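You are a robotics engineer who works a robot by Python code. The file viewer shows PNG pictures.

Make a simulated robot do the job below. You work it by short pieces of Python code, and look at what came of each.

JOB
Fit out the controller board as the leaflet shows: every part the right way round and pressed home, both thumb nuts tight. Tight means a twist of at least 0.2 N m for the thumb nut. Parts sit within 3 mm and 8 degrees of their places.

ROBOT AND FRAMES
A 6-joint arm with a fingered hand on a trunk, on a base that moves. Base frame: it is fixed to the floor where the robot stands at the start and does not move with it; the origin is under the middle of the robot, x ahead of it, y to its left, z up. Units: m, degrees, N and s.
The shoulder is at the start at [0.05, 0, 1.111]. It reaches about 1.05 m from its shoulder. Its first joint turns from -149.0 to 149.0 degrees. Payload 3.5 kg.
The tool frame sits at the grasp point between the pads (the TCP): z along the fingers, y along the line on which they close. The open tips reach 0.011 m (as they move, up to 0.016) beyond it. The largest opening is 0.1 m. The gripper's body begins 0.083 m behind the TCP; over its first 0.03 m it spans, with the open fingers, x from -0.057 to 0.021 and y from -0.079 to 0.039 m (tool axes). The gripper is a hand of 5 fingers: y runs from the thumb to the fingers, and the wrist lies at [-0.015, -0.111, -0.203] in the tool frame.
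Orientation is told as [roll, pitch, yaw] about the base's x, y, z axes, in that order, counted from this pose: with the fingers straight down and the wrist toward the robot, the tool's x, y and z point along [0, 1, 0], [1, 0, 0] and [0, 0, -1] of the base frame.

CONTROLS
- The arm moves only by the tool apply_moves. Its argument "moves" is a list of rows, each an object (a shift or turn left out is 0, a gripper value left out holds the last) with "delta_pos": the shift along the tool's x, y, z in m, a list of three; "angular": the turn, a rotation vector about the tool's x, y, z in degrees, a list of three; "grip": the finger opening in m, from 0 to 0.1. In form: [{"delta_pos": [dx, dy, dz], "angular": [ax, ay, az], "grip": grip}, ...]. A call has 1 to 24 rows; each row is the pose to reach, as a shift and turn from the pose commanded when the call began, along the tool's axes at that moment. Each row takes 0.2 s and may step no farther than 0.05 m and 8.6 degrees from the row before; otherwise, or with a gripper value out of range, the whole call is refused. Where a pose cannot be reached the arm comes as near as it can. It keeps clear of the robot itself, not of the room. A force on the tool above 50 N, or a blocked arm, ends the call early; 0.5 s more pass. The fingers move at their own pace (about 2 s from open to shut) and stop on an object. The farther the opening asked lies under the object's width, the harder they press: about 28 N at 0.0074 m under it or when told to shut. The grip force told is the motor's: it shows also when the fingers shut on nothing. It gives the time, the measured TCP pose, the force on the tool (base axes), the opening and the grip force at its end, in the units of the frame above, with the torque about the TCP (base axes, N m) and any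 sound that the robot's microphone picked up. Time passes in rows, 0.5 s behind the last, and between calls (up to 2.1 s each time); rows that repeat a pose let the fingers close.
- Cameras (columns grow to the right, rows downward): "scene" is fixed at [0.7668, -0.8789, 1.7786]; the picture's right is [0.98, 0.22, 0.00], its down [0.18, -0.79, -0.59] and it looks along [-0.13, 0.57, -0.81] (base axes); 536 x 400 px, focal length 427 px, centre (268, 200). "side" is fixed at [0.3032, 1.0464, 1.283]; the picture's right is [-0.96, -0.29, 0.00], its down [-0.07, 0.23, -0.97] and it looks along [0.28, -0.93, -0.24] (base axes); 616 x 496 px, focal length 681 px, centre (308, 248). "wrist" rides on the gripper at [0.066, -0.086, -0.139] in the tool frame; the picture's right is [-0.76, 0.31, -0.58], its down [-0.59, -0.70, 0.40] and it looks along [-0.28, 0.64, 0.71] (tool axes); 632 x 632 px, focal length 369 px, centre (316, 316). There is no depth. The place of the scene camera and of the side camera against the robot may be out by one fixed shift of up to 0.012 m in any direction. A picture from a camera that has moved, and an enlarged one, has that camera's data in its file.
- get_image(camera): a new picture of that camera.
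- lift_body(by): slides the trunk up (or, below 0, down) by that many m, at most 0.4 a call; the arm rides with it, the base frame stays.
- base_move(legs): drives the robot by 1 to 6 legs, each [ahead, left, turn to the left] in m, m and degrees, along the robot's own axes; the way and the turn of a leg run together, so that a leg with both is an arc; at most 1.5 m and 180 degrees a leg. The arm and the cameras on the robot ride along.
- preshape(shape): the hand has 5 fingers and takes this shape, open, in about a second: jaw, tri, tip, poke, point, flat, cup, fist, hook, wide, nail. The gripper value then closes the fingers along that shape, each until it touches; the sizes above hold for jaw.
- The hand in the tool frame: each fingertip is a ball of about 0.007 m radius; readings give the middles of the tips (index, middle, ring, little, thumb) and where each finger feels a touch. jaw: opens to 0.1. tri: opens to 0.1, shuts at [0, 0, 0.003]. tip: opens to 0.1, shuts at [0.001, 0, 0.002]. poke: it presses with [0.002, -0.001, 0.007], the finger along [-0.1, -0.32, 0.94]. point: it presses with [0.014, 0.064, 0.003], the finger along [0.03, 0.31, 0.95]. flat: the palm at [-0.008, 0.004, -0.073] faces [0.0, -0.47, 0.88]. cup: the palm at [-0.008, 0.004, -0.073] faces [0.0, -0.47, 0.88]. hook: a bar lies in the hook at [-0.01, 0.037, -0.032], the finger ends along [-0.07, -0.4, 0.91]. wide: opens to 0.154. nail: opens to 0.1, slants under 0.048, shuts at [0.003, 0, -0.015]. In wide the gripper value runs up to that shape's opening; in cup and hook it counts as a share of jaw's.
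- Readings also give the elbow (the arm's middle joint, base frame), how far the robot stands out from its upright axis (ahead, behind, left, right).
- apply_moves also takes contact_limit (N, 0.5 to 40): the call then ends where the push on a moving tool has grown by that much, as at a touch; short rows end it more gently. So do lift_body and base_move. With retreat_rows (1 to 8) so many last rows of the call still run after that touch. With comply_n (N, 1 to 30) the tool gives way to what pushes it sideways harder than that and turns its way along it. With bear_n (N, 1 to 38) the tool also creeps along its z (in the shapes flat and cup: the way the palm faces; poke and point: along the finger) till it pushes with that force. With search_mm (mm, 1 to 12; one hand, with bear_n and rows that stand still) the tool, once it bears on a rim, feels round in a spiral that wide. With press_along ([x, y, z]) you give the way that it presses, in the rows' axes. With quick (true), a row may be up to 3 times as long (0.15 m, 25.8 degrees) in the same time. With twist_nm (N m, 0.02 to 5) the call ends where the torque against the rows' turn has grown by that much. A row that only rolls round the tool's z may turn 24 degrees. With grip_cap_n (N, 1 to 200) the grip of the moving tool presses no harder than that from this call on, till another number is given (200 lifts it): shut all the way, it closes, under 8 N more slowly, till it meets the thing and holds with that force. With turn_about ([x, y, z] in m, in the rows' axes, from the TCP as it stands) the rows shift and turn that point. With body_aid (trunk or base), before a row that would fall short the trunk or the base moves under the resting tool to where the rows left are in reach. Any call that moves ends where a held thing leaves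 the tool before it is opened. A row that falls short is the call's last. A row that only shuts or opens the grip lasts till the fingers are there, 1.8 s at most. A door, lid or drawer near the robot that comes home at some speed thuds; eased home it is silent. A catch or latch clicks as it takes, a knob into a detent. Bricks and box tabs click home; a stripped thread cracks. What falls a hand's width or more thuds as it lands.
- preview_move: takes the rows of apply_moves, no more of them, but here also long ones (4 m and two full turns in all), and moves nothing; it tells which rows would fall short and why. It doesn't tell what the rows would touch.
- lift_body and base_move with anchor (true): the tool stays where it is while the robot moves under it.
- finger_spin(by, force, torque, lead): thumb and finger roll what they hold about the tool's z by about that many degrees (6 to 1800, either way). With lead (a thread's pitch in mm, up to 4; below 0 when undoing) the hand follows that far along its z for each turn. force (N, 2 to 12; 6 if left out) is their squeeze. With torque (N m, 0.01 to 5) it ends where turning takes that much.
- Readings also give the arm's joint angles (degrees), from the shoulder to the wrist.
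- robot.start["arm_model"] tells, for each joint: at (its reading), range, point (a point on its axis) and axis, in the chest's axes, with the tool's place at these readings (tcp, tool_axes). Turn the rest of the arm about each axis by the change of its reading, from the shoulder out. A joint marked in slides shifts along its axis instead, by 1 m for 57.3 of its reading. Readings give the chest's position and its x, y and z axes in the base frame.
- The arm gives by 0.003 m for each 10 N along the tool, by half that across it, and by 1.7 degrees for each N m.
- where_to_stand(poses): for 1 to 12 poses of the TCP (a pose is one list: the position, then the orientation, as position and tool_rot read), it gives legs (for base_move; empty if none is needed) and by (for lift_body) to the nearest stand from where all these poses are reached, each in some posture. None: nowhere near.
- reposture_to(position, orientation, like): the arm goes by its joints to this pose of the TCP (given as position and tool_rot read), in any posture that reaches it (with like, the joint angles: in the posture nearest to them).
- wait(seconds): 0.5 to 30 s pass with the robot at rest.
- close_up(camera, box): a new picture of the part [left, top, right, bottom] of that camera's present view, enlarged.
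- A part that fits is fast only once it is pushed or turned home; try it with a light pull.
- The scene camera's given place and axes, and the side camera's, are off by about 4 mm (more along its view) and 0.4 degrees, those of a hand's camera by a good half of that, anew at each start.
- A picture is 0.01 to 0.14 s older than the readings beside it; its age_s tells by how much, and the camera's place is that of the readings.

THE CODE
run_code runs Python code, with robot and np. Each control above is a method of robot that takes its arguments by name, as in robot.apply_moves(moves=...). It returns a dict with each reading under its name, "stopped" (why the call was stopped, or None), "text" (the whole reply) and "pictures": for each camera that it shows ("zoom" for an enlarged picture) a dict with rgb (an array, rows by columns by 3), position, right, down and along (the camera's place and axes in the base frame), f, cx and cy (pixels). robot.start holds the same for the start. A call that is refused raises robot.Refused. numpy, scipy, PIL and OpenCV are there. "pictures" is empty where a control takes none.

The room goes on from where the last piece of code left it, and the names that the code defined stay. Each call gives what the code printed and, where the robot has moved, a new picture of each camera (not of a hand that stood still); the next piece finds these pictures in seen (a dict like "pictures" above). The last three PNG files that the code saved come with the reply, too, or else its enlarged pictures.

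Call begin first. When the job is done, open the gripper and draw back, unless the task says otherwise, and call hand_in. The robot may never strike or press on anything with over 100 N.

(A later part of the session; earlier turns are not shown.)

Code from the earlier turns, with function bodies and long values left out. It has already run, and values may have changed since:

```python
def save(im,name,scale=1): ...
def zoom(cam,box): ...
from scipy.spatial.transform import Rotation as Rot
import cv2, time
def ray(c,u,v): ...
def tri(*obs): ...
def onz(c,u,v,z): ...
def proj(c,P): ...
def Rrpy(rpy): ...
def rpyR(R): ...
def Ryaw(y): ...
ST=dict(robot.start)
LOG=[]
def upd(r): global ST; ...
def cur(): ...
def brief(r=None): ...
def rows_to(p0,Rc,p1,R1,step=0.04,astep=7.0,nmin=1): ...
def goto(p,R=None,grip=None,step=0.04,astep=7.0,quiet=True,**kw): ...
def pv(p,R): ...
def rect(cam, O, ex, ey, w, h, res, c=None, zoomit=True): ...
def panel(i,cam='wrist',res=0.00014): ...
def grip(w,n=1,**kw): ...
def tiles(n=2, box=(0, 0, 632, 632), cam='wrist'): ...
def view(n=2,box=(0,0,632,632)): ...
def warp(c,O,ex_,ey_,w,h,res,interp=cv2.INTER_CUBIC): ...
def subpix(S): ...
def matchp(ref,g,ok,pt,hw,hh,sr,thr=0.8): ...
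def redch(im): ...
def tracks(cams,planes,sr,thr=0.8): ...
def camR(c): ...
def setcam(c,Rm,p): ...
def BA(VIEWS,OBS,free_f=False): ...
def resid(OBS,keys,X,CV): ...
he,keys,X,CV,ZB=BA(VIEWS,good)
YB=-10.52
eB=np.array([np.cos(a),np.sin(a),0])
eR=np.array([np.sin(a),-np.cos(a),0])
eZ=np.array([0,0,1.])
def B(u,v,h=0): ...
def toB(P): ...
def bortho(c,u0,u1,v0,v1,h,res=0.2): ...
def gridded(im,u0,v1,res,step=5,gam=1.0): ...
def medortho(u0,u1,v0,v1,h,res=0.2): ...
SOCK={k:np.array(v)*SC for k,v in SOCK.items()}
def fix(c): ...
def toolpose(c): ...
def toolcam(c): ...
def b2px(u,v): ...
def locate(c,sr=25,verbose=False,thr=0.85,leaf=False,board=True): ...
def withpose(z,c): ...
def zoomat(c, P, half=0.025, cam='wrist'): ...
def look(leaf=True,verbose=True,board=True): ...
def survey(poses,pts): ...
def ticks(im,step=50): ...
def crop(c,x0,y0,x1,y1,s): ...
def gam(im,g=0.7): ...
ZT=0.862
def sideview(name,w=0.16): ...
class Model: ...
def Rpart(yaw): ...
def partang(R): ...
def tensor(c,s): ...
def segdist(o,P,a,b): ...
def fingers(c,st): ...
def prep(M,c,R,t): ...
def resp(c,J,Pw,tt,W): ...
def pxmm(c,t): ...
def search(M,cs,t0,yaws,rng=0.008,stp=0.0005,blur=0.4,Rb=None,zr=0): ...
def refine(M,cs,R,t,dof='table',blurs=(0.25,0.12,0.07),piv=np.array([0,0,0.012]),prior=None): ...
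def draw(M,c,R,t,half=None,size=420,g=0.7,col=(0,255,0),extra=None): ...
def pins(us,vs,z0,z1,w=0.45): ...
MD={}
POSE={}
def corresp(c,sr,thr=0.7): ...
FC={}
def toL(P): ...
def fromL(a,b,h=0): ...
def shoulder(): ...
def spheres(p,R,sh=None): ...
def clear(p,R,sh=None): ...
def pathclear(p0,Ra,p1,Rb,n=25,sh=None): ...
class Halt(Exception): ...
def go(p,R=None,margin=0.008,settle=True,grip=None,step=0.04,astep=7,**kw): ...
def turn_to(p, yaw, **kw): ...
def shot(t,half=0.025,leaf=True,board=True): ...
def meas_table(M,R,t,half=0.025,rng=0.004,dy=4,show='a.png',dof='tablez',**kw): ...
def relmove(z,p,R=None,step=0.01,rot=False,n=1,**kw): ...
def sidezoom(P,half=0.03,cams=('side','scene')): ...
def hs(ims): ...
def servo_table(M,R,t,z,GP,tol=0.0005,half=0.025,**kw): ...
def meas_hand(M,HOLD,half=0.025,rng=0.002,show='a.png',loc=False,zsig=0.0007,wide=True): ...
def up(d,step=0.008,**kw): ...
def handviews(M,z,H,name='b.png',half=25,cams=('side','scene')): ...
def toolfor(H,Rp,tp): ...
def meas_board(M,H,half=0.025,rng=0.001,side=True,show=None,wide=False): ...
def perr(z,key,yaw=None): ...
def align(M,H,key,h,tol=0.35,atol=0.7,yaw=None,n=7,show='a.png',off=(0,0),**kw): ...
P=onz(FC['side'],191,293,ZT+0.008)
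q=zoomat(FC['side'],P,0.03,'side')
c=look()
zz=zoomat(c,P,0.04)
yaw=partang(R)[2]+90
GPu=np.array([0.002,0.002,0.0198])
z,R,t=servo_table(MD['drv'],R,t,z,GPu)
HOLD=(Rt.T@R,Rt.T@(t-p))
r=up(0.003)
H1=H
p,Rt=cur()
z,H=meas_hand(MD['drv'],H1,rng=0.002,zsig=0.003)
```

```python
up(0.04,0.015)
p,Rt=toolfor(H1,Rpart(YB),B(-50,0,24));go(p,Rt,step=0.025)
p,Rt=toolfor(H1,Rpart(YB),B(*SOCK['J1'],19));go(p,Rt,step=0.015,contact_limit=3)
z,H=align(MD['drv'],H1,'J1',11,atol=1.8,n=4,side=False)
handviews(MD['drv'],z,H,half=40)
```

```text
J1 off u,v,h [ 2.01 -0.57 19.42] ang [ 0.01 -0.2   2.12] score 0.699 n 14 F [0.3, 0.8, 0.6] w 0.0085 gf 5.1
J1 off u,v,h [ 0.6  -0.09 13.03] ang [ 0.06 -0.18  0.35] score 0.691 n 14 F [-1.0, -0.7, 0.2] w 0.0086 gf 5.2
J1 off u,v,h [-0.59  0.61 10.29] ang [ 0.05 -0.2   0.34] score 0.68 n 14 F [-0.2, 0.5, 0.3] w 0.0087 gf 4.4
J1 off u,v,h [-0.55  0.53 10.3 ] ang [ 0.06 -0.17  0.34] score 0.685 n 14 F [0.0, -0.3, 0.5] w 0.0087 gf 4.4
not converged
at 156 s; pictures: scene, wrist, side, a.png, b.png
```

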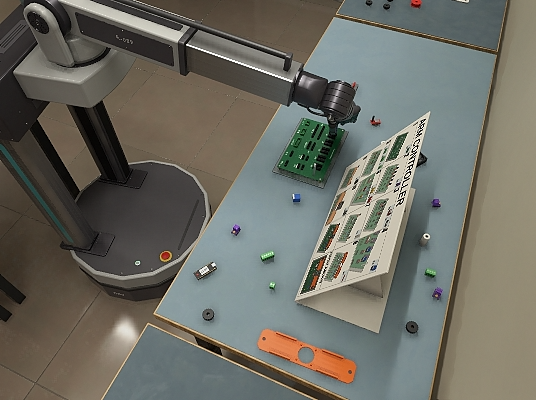

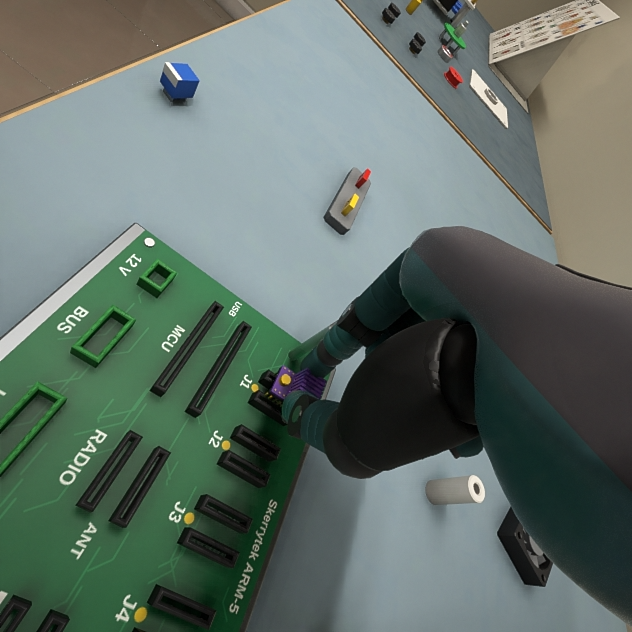

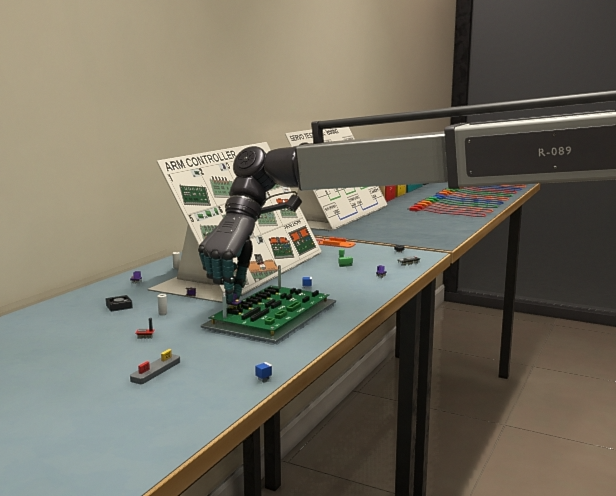

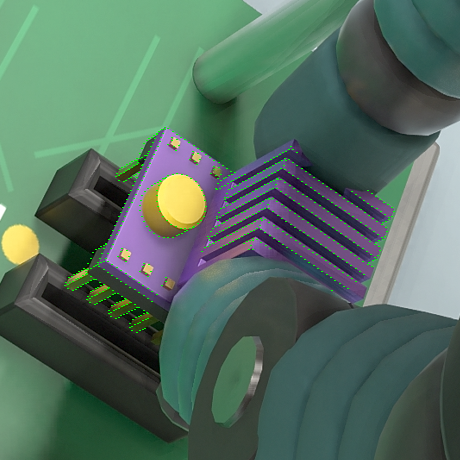

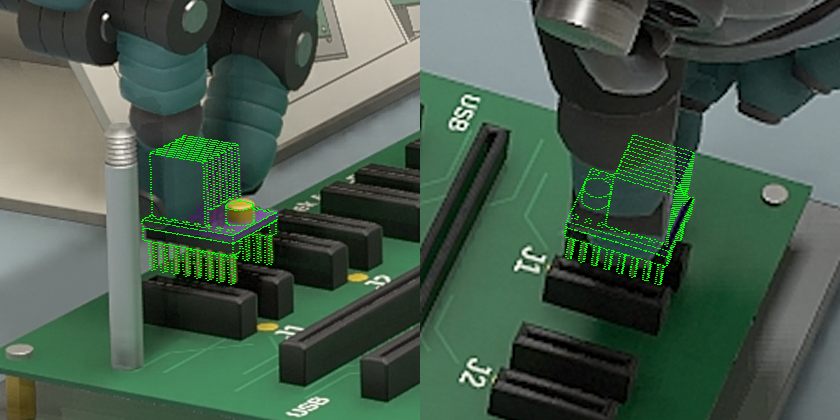

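```python
def descend(M,H,key,hs_,yaw=None,lim=3,gain=0.8,z=None,show='a.png',**kw):
    if z is None: z,H=meas_board(M,H,**kw)
    b,an=perr(z,key,yaw)
    for h in hs_:
        p,Rt=toolpose(z);d=(-eR*b[0]*gain-eB*b[1]*gain+eZ*(h-b[2]))/1000
        r=relmove(z,p+d,contact_limit=lim,step=0.0015,n=2)
        if 'heard' in r['text']: print([l for l in r['text'].split('\n') if 'heard' in l])
        z,H=meas_board(M,H,**kw);b,an=perr(z,key,yaw);print('   meanF',r.get('mean force'),'hold',(H[1]*1000).round(2))
        if r['stopped']: break
    if show: save(hs([draw(M,q,*z['part'],size=460,half=kw.get('half',0.025)*900) for q in [z]+z['cs']]),show)
    return z,H
z,H=descend(MD['drv'],H,'J1',[9.5,8,6.5,5,3.5],z=z,side=False)
handviews(MD['drv'],z,H,half=40)
```

```text
J1 off u,v,h [-0.55  0.53 10.3 ] ang [ 0.06 -0.17  0.34] score 0.685 n 14 F [0.0, -0.3, 0.5] w 0.0087 gf 4.4
J1 off u,v,h [-0.21 -0.44  9.37] ang [ 0.1  -0.27  0.3 ] score 0.677 n 14 F [0.3, -1.3, 1.0] w 0.0088 gf 5.0
   meanF [0.1, -0.39, -0.56] hold [ 2.    3.52 20.24]
J1 off u,v,h [-0.02 -0.35  8.34] ang [ 0.08 -0.25  0.35] score 0.683 n 14 F [0.4, 0.0, -0.2] w 0.0087 gf 5.2
   meanF [0.08, -0.37, -0.21] hold [ 1.96  3.59 20.34]
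J1 off u,v,h [-0.06  0.51  5.15] ang [-0.49  0.45 -0.13] score 0.634 n 14 F [-0.8, 1.6, -0.2] w 0.0091 gf 4.5
   meanF [0.26, 0.51, 0.21] hold [ 2.12  4.11 20.36]
J1 off u,v,h [-0.09  0.52  5.18] ang [-0.39  0.58 -0.13] score 0.63 n 14 F [0.0, 0.7, -0.4] w 0.0091 gf 5.4
   meanF [0.17, 0.46, -0.02] hold [ 2.1   4.17 20.34]
J1 off u,v,h [-0.29  0.24  3.01] ang [ 1.72 -0.19  0.18] score 0.606 n 13 F [0.6, 1.0, -0.6] w 0.0092 gf 5.1
   meanF [0.31, 0.19, 0.04] hold [ 1.19  4.   20.69]
at 161 s; pictures: scene, wrist, side, a.png, b.png
```

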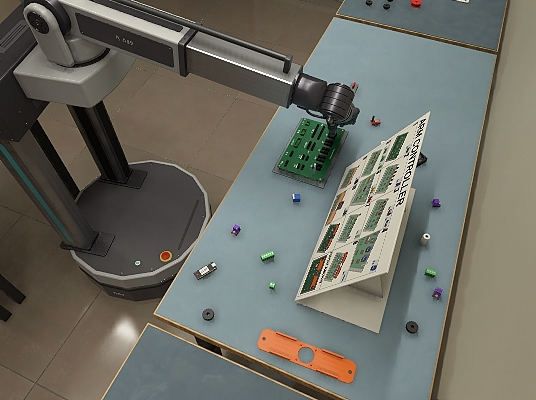

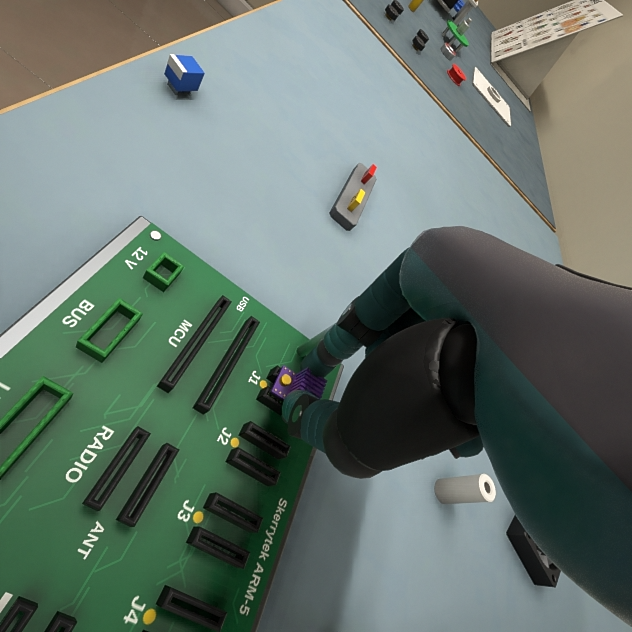

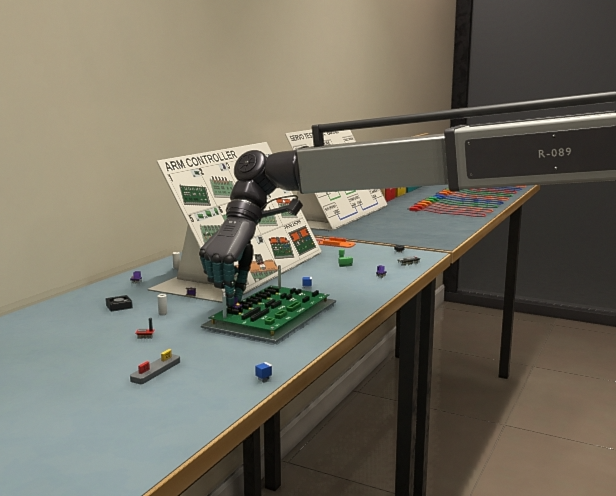

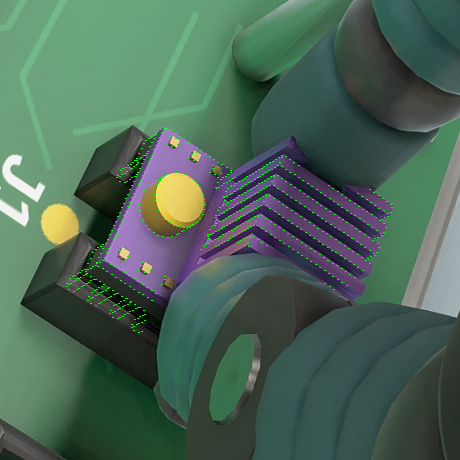

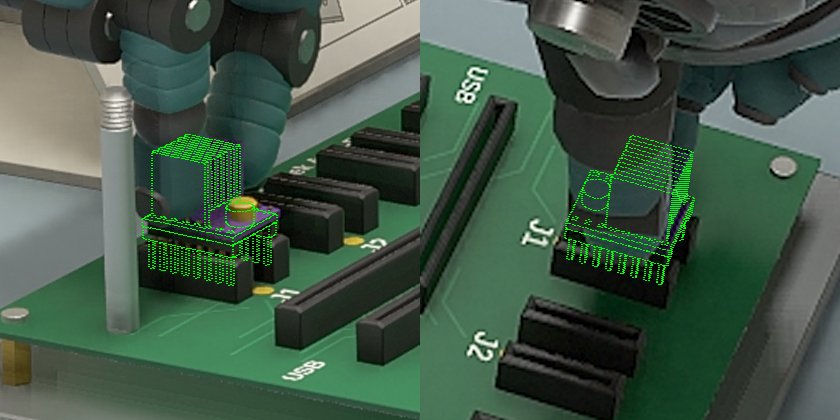

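```python
def down(d,lim,step=0.001,n=2,**kw):
    p0,Rc=cur();rows=rows_to(p0,Rc,p0-[0,0,d],Rc,step);rows+=[rows[-1]]*n
    r=upd(robot.apply_moves(moves=rows,contact_limit=lim,**kw))
    print('down',r['position'],'F',r.get('mean force',r['wrist_force']),r['stopped'],[l for l in r['text'].split('\n') if 'heard' in l]);return r
for i in range(3):
    r=down(0.0012,4)
    z,H=meas_board(MD['drv'],H,side=False,show='a.png');perr(z,'J1');print(H[1]*1000)
    if r['stopped'] or 'heard' in r['text']: break
print(r['text'])
save(hs([gam(q['rgb']) for q in sidezoom(B(*SOCK['J1'],15))]),'b.png')
```

```text
down [0.7621, 0.0103, 0.9063] F [-0.01, -0.04, 0.55] None []
J1 off u,v,h [-0.26  0.27  3.1 ] ang [ 2.   -0.29  0.08] score 0.616 n 13 F [1.0, 0.6, 1.0] w 0.0092 gf 5.3
[ 1.1436  3.9336 20.6503]
down [0.7607, 0.0109, 0.9035] F [1.06, 0.39, 0.27] None []
J1 off u,v,h [-0.51  0.36  1.18] ang [1.43 0.08 0.16] score 0.598 n 13 F [0.6, -0.7, 0.4] w 0.015 gf 5.3
[ 1.0293  4.1335 20.6828]
down [0.761, 0.0106, 0.9031] F [0.9, 0.7, 1.9] stopped in row 3: the force on the tool changed by as much as was asked; the commanded pose now lies on the row's line, as far along as the tool got ['heard: snap']
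J1 off u,v,h [-0.97  0.63  0.89] ang [ 0.07 -0.03  0.23] score 0.598 n 13 F [0.9, 0.7, 1.9] w 0.0152 gf 5.0
[ 1.2215  5.0531 20.5872]
time_s: 163.9
position: [0.761, 0.0106, 0.9031]
tool_rot: [0.7, -0.2, 79.7]
wrist_force: [0.9, 0.7, 1.9]
ft_torque: [0.01, -0.04, -0.03]
width: 0.0152
grasp_force: 5.0
shape: tip
fingertips: [[0.0005, 0.0151, 0.0032], [-0.0078, -0.0154, -0.0461], [-0.0231, -0.0191, -0.0513], [-0.0316, -0.0175, -0.06], [0.0007, -0.0084, 0.0018]]
touch: [[0.001, 0.0111, 0.0032], -, -, -, [0.0002, -0.0018, 0.0016]]
joint angles: [8.3, 82.5, 0.0, 13.9, 37.4, -83.3, -92.5]
elbow: [0.659, -0.0911, 1.1191]
joints allow a turn about the tool's z of: [220.0, -60.0]
trunk travel left (down, up): [-0.696, 0.014]
robot x, y, heading: [-0.0031, 0.0028, -0.0]
stands out: [0.827, 0.315, 0.31, 0.31]
chest position: [-0.0006, 0.0002, 1.201]
chest axes: [[1.0, 0.0, 0.0004], [0.0, 1.0, -0.0006], [-0.0004, 0.0006, 1.0]]
heard: snap
stopped in row 3: the force on the tool changed by as much as was asked; the commanded pose now lies on the row's line, as far along as the tool got
at 164 s; pictures: scene, wrist, side, a.png, b.png
```

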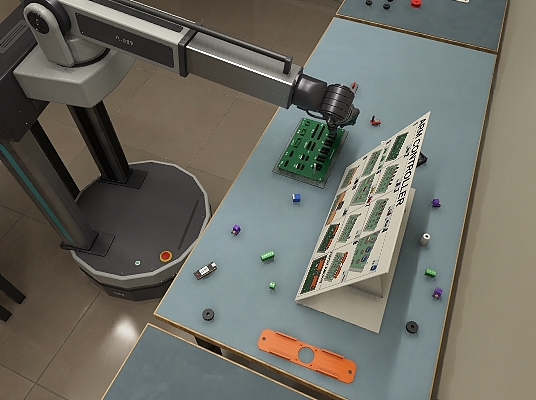

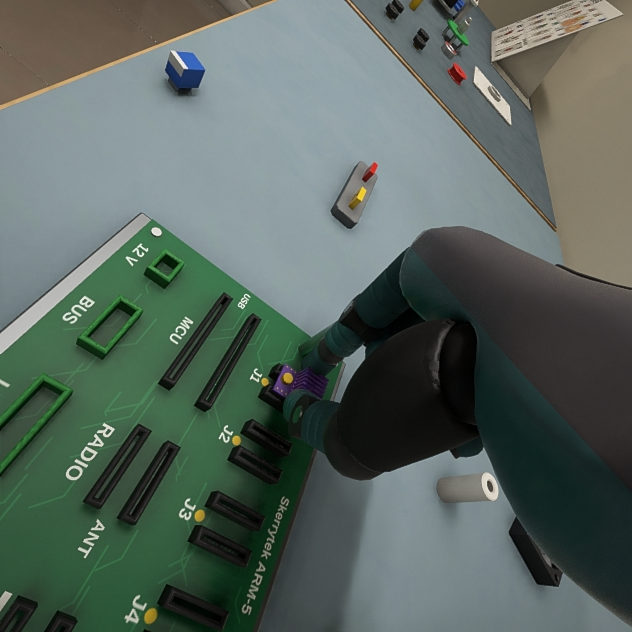

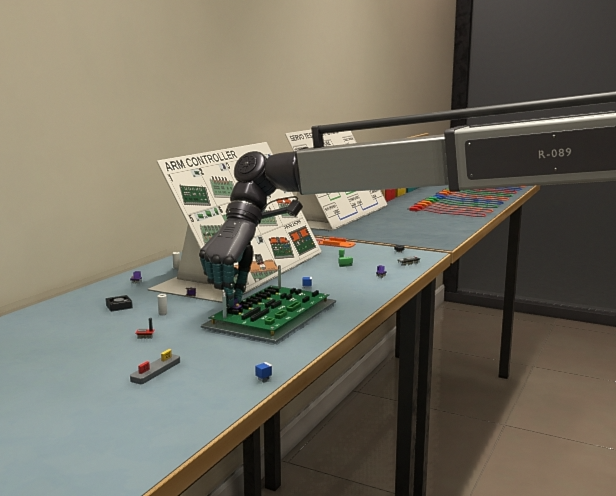

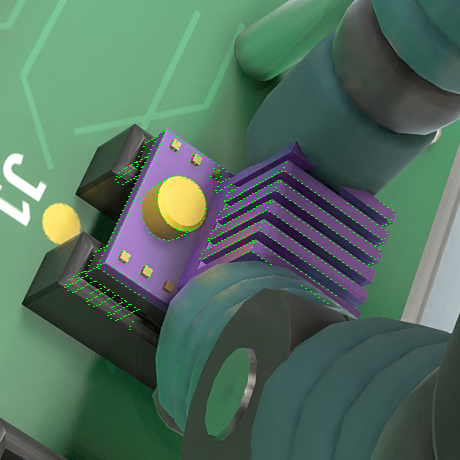

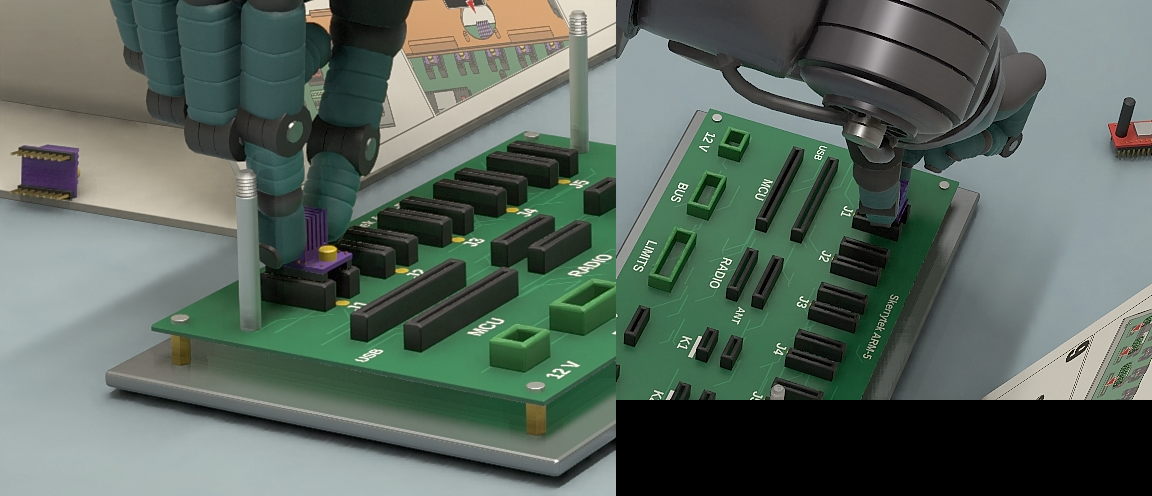

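```python
def pulltest(lim=2.5,d=0.004):
    p0,Rc=cur();rows=rows_to(p0,Rc,p0+[0,0,d],Rc,0.001);rows+=[rows[-1]]*2
    r=upd(robot.apply_moves(moves=rows,contact_limit=lim));print('pull',r['position'],r.get('mean force',r['wrist_force']),r['stopped'],[l for l in r['text'].split('\n') if 'heard' in l]);return r
r=pulltest()
r=grip(0.019,2);brief();print(r['fingertips'],r.get('touch'))
r=up(0.035,0.005,contact_limit=4);brief()
def check(M,key,h,yaw=None,half=0.025,show='a.png',side=True,dof='all'):
    R=Rpart(YB if yaw is None else yaw);t=B(*SOCK[key],h)
    z=shot(t,half,leaf=False);cs=[z]
    if side: q=zoomat(FC['side'],t+[0,0,0.012],0.03,'side');q['caps']=z['caps'];cs.append(q)
    b=search(M,cs,t,[0],0.0015,Rb=lambda y:R,zr=0.002)[0]
    Rn,tn,s=refine(M,cs,b[2],b[3],dof);z['part']=(Rn,tn);z['score']=s;perr(z,key,yaw)
    if show: save(hs([draw(M,q,Rn,tn,size=460,half=half*900) for q in cs]),show)
    return z
z=check(MD['drv'],'J1',2)
```

```text
pull [0.7612, 0.0101, 0.9049] [0.9, -1.4, -1.9] stopped in row 5: the force on the tool changed by as much as was asked; the commanded pose now lies on the row's line, as far along as the tool got []
t 166.3 p [0.7609, 0.0099, 0.9053] rot [0.7, -0.2, 79.7] F [0.6, -0.1, -0.4] T [0.04, -0.02, 0.0] w 0.0168 gf 0.1 stop None
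[[0.0003, 0.0161, 0.0034], [-0.0078, -0.0154, -0.0461], [-0.0218, -0.0183, -0.0524], [-0.0315, -0.0168, -0.0595], [0.0004, -0.0095, 0.0026]] None
t 168.3 p [0.7622, 0.0095, 0.9383] rot [0.6, -0.2, 79.7] F [-0.8, 0.1, 0.0] T [-0.04, 0.0, 0.01] w 0.0232 gf 0.0 stop None
J1 off u,v,h [ 0.   -0.08  2.34] ang [-0.39 -0.21 -0.08] score 0.446 n 14 F [-0.8, 0.1, 0.0] w 0.0232 gf 0.0
at 168 s; pictures: scene, wrist, side, a.png
```

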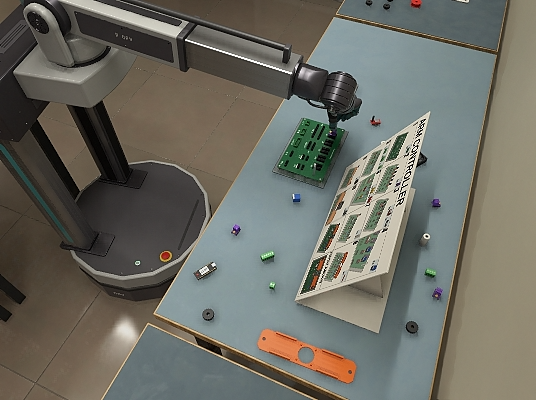

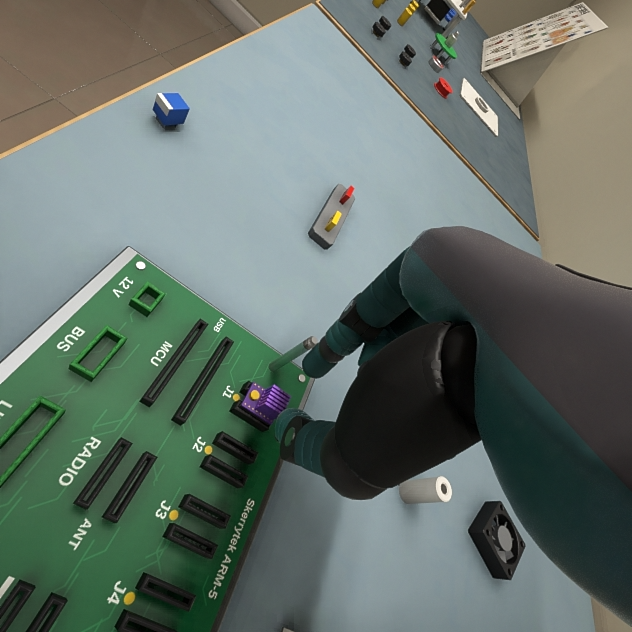

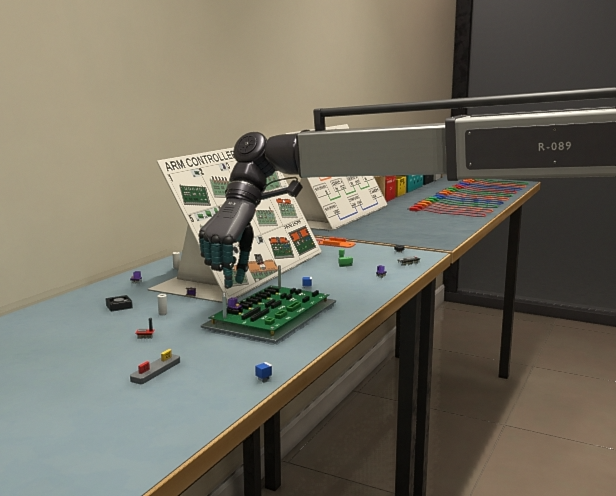

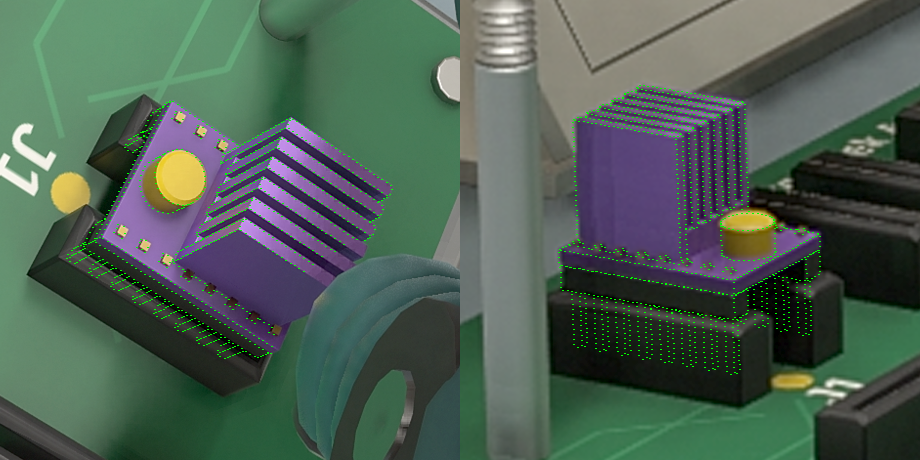

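```python
up(0.06,0.02)
DONE={'J1':'d1'}
def fixedfit(M,P,cams=('scene','side'),rng=0.006,yaws=range(0,360,6),half=0.03):
    cs=[zoomat(FC[k],P+[0,0,0.01],half,k) for k in cams]
    b=search(M,cs,P,yaws,rng,stp=0.0007,blur=0.5);R,t,s=refine(M,cs,b[0][2],b[0][3],'table',blurs=(0.4,0.25))
    print(t,toL(t),partang(R)[2].round(1),[(round(float(x[0]),3),x[1]) for x in b[:4]]);return R,t,hs([draw(M,c,R,t,size=300,half=half*700) for c in cs])
ims=[]
for k,P,cams in [('d3',[0.570,-0.346,ZT],('scene','side')),('d4',[1.0547,-0.1519,ZT],('scene','side')),('d5',[1.0562,-0.4085,ZT],('scene',))]:
    R,t,im=fixedfit(MD['drv'],np.array(P),cams);POSE[k]=(R,t);ims.append(im)
save(hs(ims),'a.png')
```

```text
[ 0.5705 -0.3485  0.862 ] [-0.1964  0.303   0.    ] 71.1 [(0.425, 72), (0.415, 66), (0.37, 78), (0.366, 60)]
[ 1.0551 -0.1547  0.862 ] [0.2505 0.0333 0.    ] -170.8 [(0.388, 192), (0.38, 186), (0.335, 180), (0.332, 198)]
[ 1.0567 -0.4088  0.862 ] [0.2932 0.2838 0.    ] 69.6 [(0.49, 72), (0.472, 66), (0.422, 246), (0.421, 252)]
at 169 s; pictures: scene, wrist, side, a.png
```

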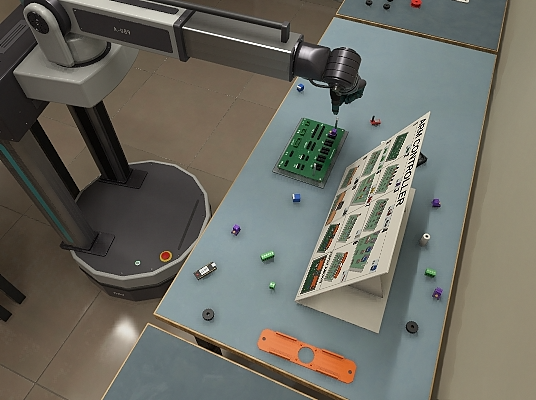

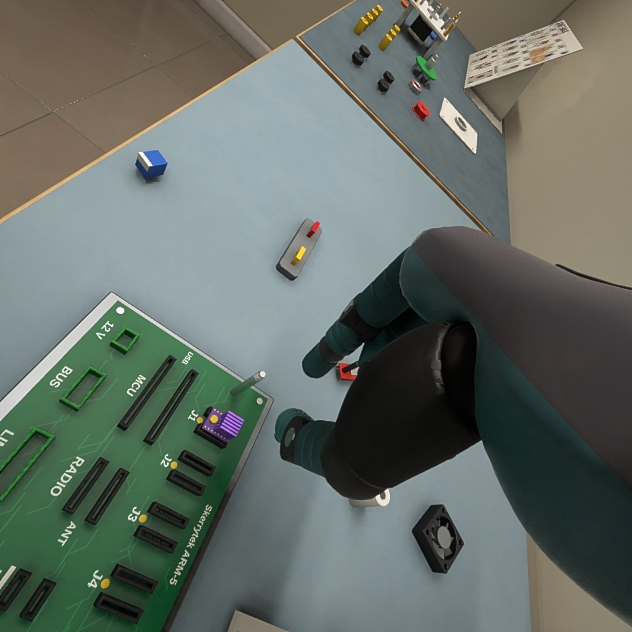

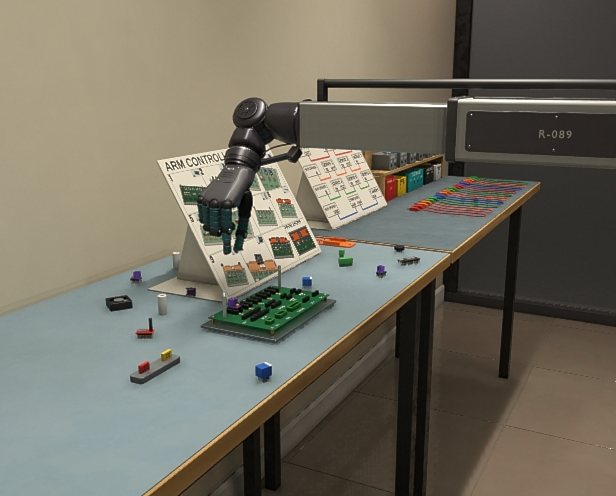

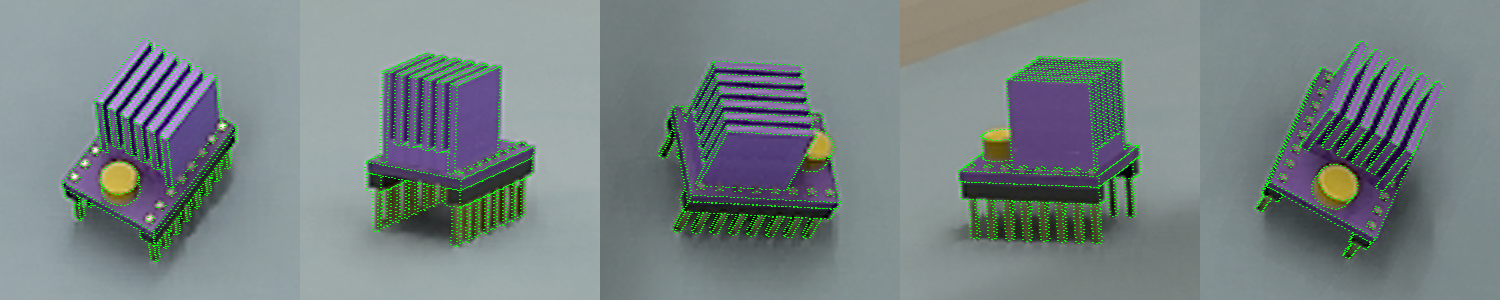

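```python
def meas_board(M,H,half=0.025,rng=0.001,side=False,show=None,wide=False,loc=True,zw=0.05,cams=('side',)):
    c=robot.get_image(camera='wrist')['pictures']['wrist']
    c=locate(c,thr=0.8,leaf=(loc=='leaf')) if loc else fix(c)
    p,Rt=toolpose(c);R=Rt@H[0];t=p+Rt@H[1]
    z=zoomat(c,t+R[:,2]*0.012,half);z['caps']=fingers(z,ST);z['n']=c.get('n',0);cs=[z]
    if side:
        for k in cams: q=zoomat(FC[k],t+R[:,2]*0.012,0.03,k);q['caps']=z['caps'];cs.append(q)
    piv=PIV;z0=t+R@piv
    def prior(Rn,tn): return zw*(((tn+Rn@piv-p)@Rt[:,2]-PIVZ)/0.0007)**2
    bs=[]
    for rv in [(0,0,0)]+([tuple(np.eye(3)[k]*s) for k in range(3) for s in (-8,-4,4,8)] if wide else []):
        Rn=R@Rot.from_rotvec(rv,degrees=True).as_matrix();tn=z0-Rn@piv
        bs.append(search(M,cs,tn,[0],rng,Rb=lambda y:Rn,zr=0.001 if (wide and side) else 0)[0])
    bs.sort(key=lambda b:-b[0])
    Rn,tn,s=max([refine(M,cs,b[2],b[3],'all',piv=piv,prior=prior) for b in bs[:2]],key=lambda q:q[2])
    Hn=(Rt.T@Rn,Rt.T@(tn-p));z['cs']=cs[1:];z['part']=(Rn,tn);z['score']=s
    if show: save(hs([draw(M,q,Rn,tn,size=460,half=half*900) for q in cs]),show)
    return z,Hn
def hinfo(z,H): print('hold',(H[1]*1000).round(2),'ang',partang(z['part'][0]).round(2),'score',round(z['score'],3),'w',ST['width'],'gf',ST['grasp_force'],'touch',[x for x in (ST.get('touch') or []) if x])
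def approach(M,R,t,GP,Rt,op,half=0.025,hover=0.025,mid=0.008,**kw):
    go(t+R@GP+[0,0,hover],Rt,grip=op,step=0.02);grip(op,2)
    z,R,t=meas_table(M,R,t,dof='table',half=half,**kw)
    z,R,t=servo_table(M,R,t,z,GP+[0,0,mid],tol=0.0012,half=half,**kw)
    z,R,t=servo_table(M,R,t,z,GP,half=half,tol=0.0006,**kw)
    return z,R,t
def pinch(M,z,R,t,cap=5,half=0.025,lift=0.003,dy=0.002,**kw):
    global PIV,PIVZ
    p,Rt=toolpose(z);H=(Rt.T@R,Rt.T@(t-p)+[0,dy,0]);PIV=R.T@(p+Rt@[0,0,0.003]-t);PIVZ=0.003
    r=grip(0.0,2,grip_cap_n=cap)
    if lift: up(lift)
    z,H=meas_board(M,H,half=half,rng=0.0035,wide=True,loc=False,show='a.png',**kw);hinfo(z,H);return z,H
M=MD['drv'];R,t=POSE['d3'];yaw=partang(R)[2]-90
turn_to([0.68,-0.2,1.0],10);turn_to([0.58,-0.34,0.96],yaw)
z,R,t=approach(M,R,t,np.array([0.0,0.002,0.0198]),Ryaw(yaw),0.026)
z,H=pinch(M,z,R,t)
```

```text
table fit [ 0.5703 -0.3489  0.862 ] free z [ 0.37 -0.55 -1.09] yaw 70.66 score 0.587 n 18 corr [0.  0.3 0.2]
table fit [ 0.5703 -0.349   0.862 ] free z [ 0.4  -0.57 -0.99] yaw 70.82 score 0.609 n 17 corr [0.1 0.7 0.3]
table fit [ 0.5704 -0.3489  0.862 ] free z [ 0.39 -0.54 -0.98] yaw 70.74 score 0.597 n 17 corr [ 0.3  1.1 -0.1]
servo rest [ 0.35  0.05 -0.22]
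table fit [ 0.5704 -0.3487  0.862 ] free z [ 0.4  -0.59 -1.01] yaw 70.72 score 0.594 n 17 corr [ 0.4 -0.2  1.2]
table fit [ 0.5704 -0.3488  0.862 ] free z [ 0.39 -0.58 -0.95] yaw 70.74 score 0.602 n 17 corr [0.2 0.4 0.7]
servo rest [ 0.1  -0.1  -0.32]
hold [-2.12  2.68 19.42] ang [-1.25 -0.11 72.04] score 0.627 w 0.0174 gf 4.9 touch [[0.0004, 0.0075, 0.0032], [-0.0007, -0.0034, 0.0015]]
at 180 s; pictures: scene, wrist, side, a.png
```

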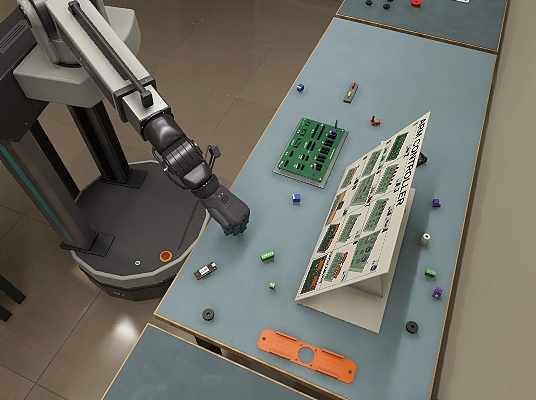

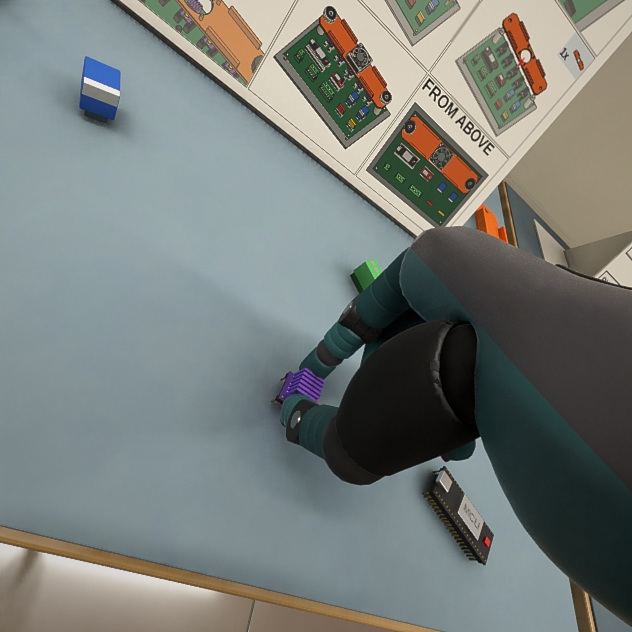

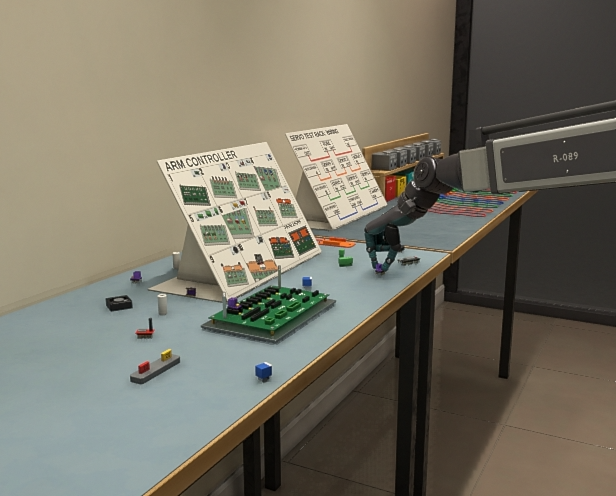

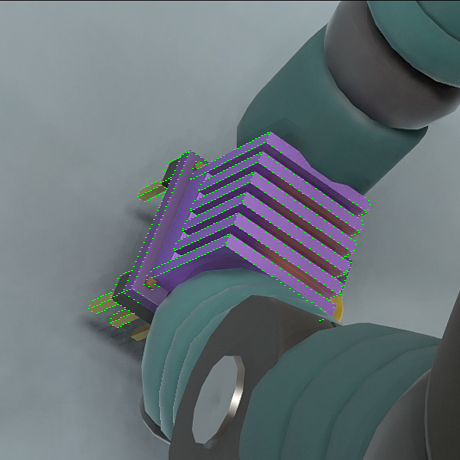

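```python
up(0.042,0.015)
turn_to([0.62,-0.22,0.927],-70,step=0.025)
p,Rt=toolfor(H,Rpart(YB),B(50,-10,24));go(p,Rt,step=0.025)
p,Rt=toolfor(H,Rpart(YB),B(*SOCK['J5'],19));go(p,Rt,step=0.015,contact_limit=3)
z,H=align(M,H,'J5',11,atol=1.8,n=4,tol=0.5)
handviews(M,z,H,half=40)
```

```text
J5 off u,v,h [ 1.79  1.37 18.94] ang [-0.2   0.56  1.41] score 0.676 n 10 F [-0.2, 0.0, 1.5] w 0.0071 gf 4.8
J5 off u,v,h [-0.35  0.05 11.54] ang [-0.14  0.56  1.29] score 0.67 n 9 F [0.2, 0.5, 0.1] w 0.0071 gf 4.9
at 189 s; pictures: scene, wrist, side, a.png, b.png
```

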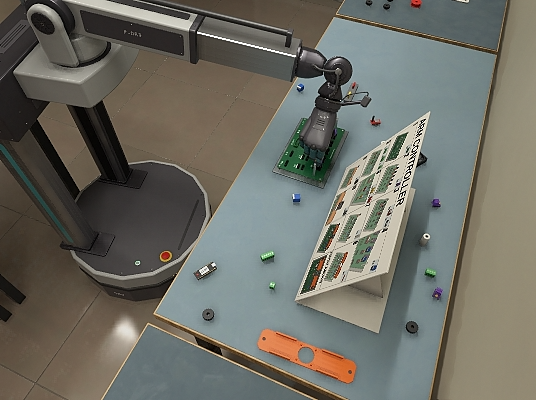

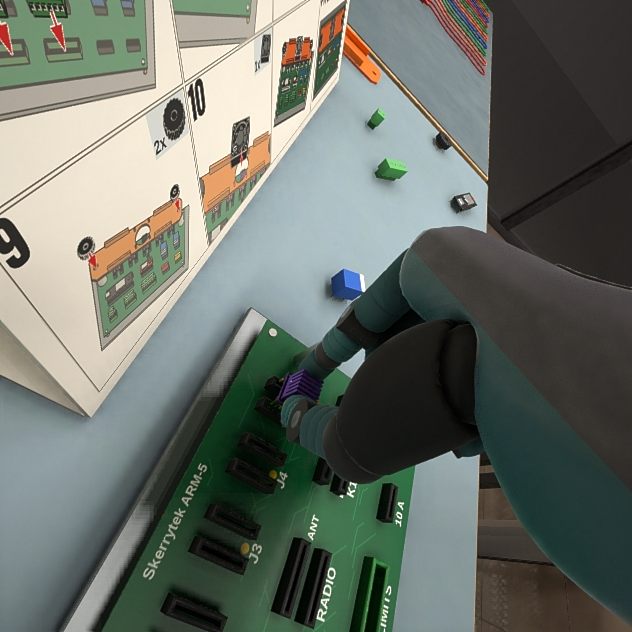

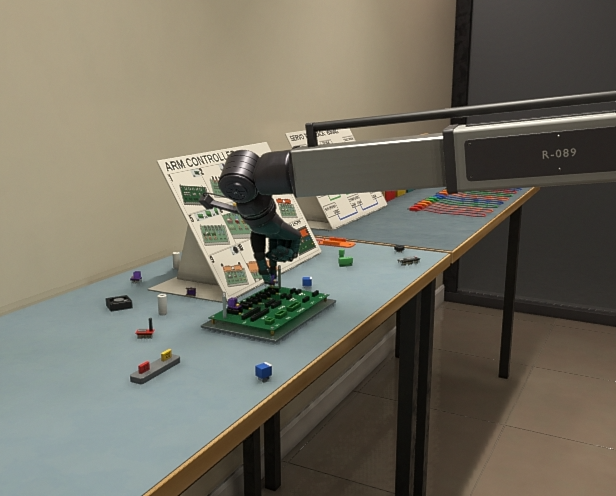

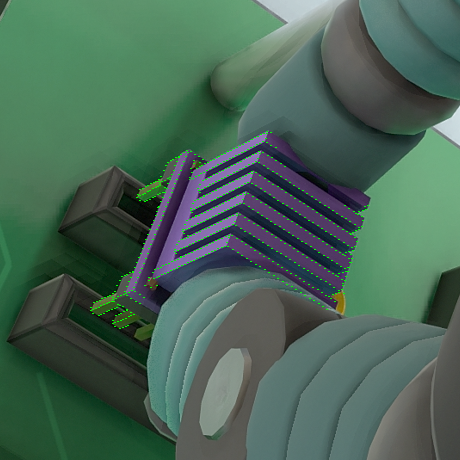

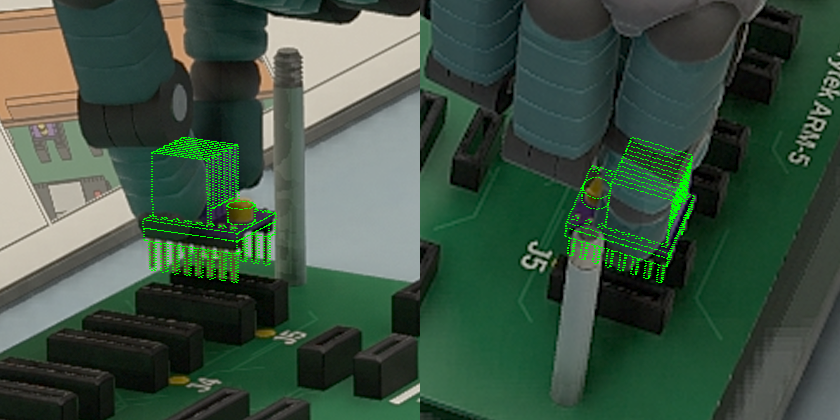

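```python
def heard(r): return ' '.join(l for l in r['text'].split('\n') if 'heard' in l)
def presshome(M,H,key,lim=5,n=5,yaw=None,**kw):
    for i in range(n):
        r=down(0.0015,lim)
        z,H=meas_board(M,H,show='a.png',**kw);perr(z,key,yaw)
        if heard(r): return True,z,H
        if r['stopped']: return False,z,H
    return False,z,H
z,H=descend(M,H,'J5',[9.5,8,6.5,5],z=z)
if toB(z['part'][1])[2]<6.5:
    ok,z,H=presshome(M,H,'J5')
    if ok:
        pulltest();grip(0.019,2);r=up(0.035,0.005,contact_limit=4);z=check(M,'J5',2.4)
```

```text
J5 off u,v,h [-0.35  0.05 11.54] ang [-0.14  0.56  1.29] score 0.67 n 9 F [0.2, 0.5, 0.1] w 0.0071 gf 4.9
J5 off u,v,h [-0.15 -0.01  9.77] ang [ 0.06  0.78 -0.27] score 0.671 n 9 F [-0.4, 0.2, 0.3] w 0.0072 gf 5.4
   meanF [-0.06, 0.33, -0.27] hold [-1.75  1.86 19.45]
J5 off u,v,h [-0.27 -0.36  7.85] ang [ 0.16  0.83 -0.62] score 0.663 n 9 F [-0.6, 0.1, 0.0] w 0.0072 gf 5.0
   meanF [0.14, -0.3, 0.01] hold [-1.63  1.82 19.42]
J5 off u,v,h [ 0.47 -0.5   5.67] ang [ 0.22  1.37 -0.25] score 0.665 n 8 F [-0.4, -0.9, -0.1] w 0.0072 gf 4.7
   meanF [-0.11, 0.24, 0.26] hold [-1.64  1.69 19.5 ]
J5 off u,v,h [ 0.44 -0.07  4.94] ang [-1.01  1.39 -0.09] score 0.639 n 8 F [-0.2, 0.1, 0.4] w 0.0072 gf 4.9
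   meanF [-0.39, 0.15, 0.02] hold [-2.06  1.67 19.42]
down [0.7376, -0.1085, 0.9063] F [0.1, -0.38, 0.46] None []
J5 off u,v,h [ 0.02 -0.36  3.3 ] ang [-0.69  2.06 -0.82] score 0.487 n 9 F [-0.1, -1.0, -1.1] w 0.0072 gf 5.0
down [0.7373, -0.108, 0.9054] F [-0.68, -1.5, -0.22] None []
J5 off u,v,h [ 0.06 -0.29  2.43] ang [-1.14  0.88 -0.81] score 0.502 n 9 F [-0.2, -1.7, 0.5] w 0.007 gf 5.1
down [0.7381, -0.1089, 0.9027] F [-0.03, -1.0, 0.86] None []
J5 off u,v,h [ 0.25 -0.48  1.08] ang [-0.3   2.44 -0.58] score 0.499 n 8 F [-0.2, 0.1, 1.2] w 0.007 gf 4.6
down [0.738, -0.1093, 0.9024] F [0.47, 0.4, 4.24] None ['heard: snap']
J5 off u,v,h [ 0.63 -0.64  0.89] ang [-0.06  0.41  0.19] score 0.615 n 8 F [0.5, 0.4, 5.2] w 0.0071 gf 4.7
pull [0.7382, -0.1096, 0.9044] [-1.8, 1.1, 0.0] stopped in row 5: the force on the tool changed by as much as was asked; the commanded pose now lies on the row's line, as far along as the tool got []
J5 off u,v,h [-0.02 -0.06  2.39] ang [-0.03 -0.1   0.04] score 0.406 n 11 F [0.7, 0.0, -0.4] w 0.0224 gf 0.1
at 202 s; pictures: scene, wrist, side, a.png
```

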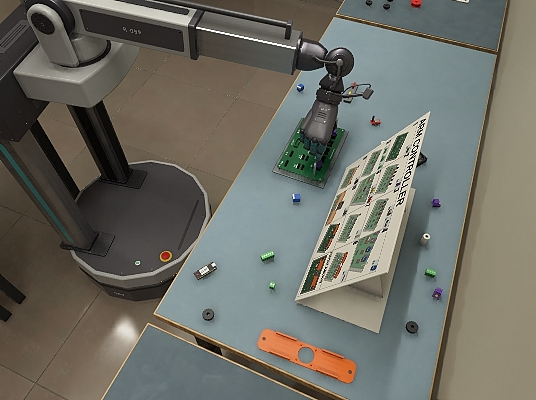

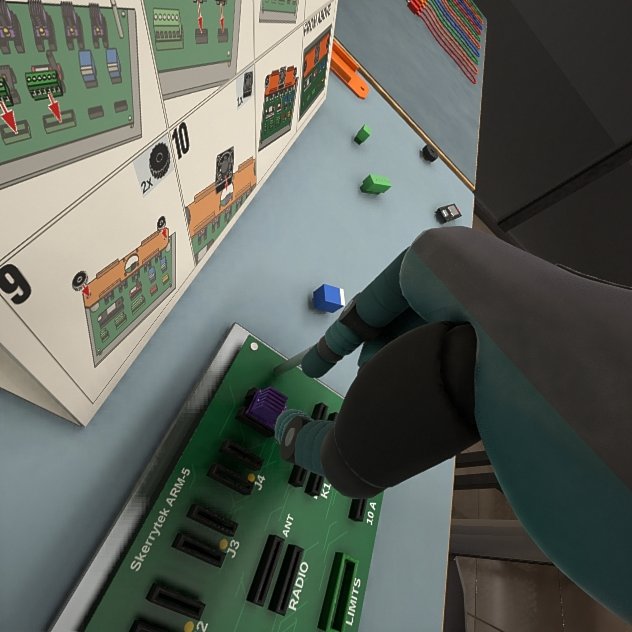

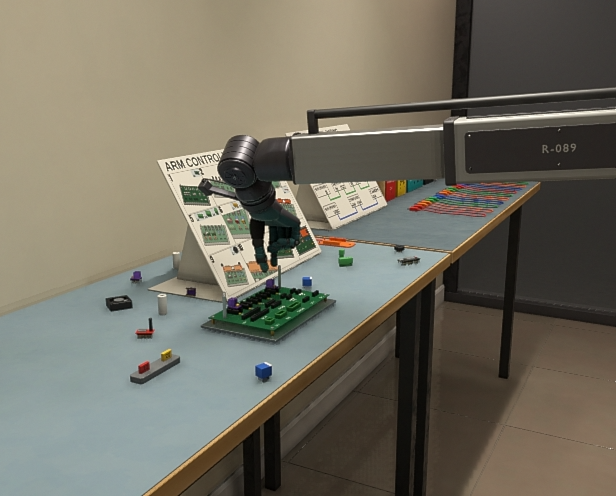

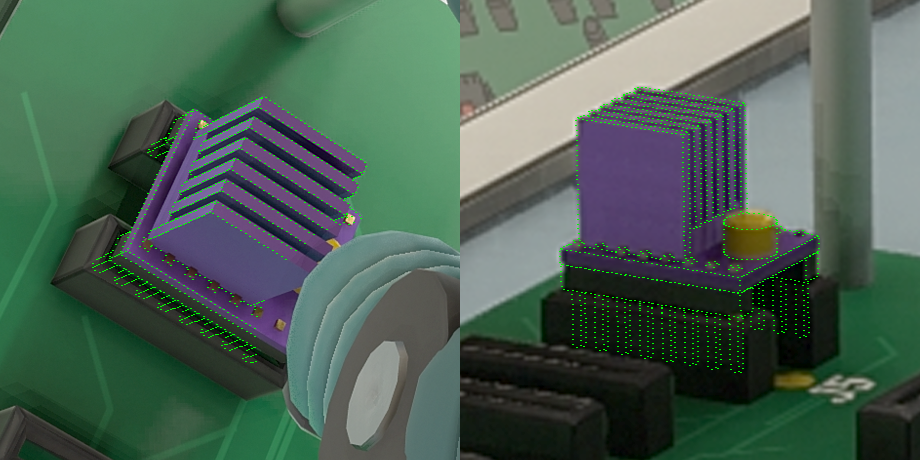

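```python
up(0.06,0.02);DONE['J5']='d3'
zb=withpose(zoom('scene',[0,0,300,320]),FC['scene'])
save(hs([ticks(gam(zb['rgb'])),ticks(cv2.resize(gam(CV[6]['rgb'][632:,632:]),None,fx=1,fy=1))]),'a.png',1.3)
print(zb['f'],zb['cx'],zb['cy'])
for n,P in dict(c0=[0,0,0.3],c1=[0.31,0,0.3],sh=shoulder(),j1=shoulder()-[0,0,0.13]).items(): print(n,proj(zb,np.array(P)),proj(CV[6],np.array(P))-632)
```

```text
533.6 335.0 250.0
c0 [169.2514 259.1258] [260.9194 587.4173]
c1 [257.3195 276.3277] [  8.8732 532.762 ]
sh [78.3639  4.9754] [3149.3035  888.3812]
j1 [101.6987  62.0274] [1664.5831  731.3368]
at 203 s; pictures: scene, wrist, side, a.png
```

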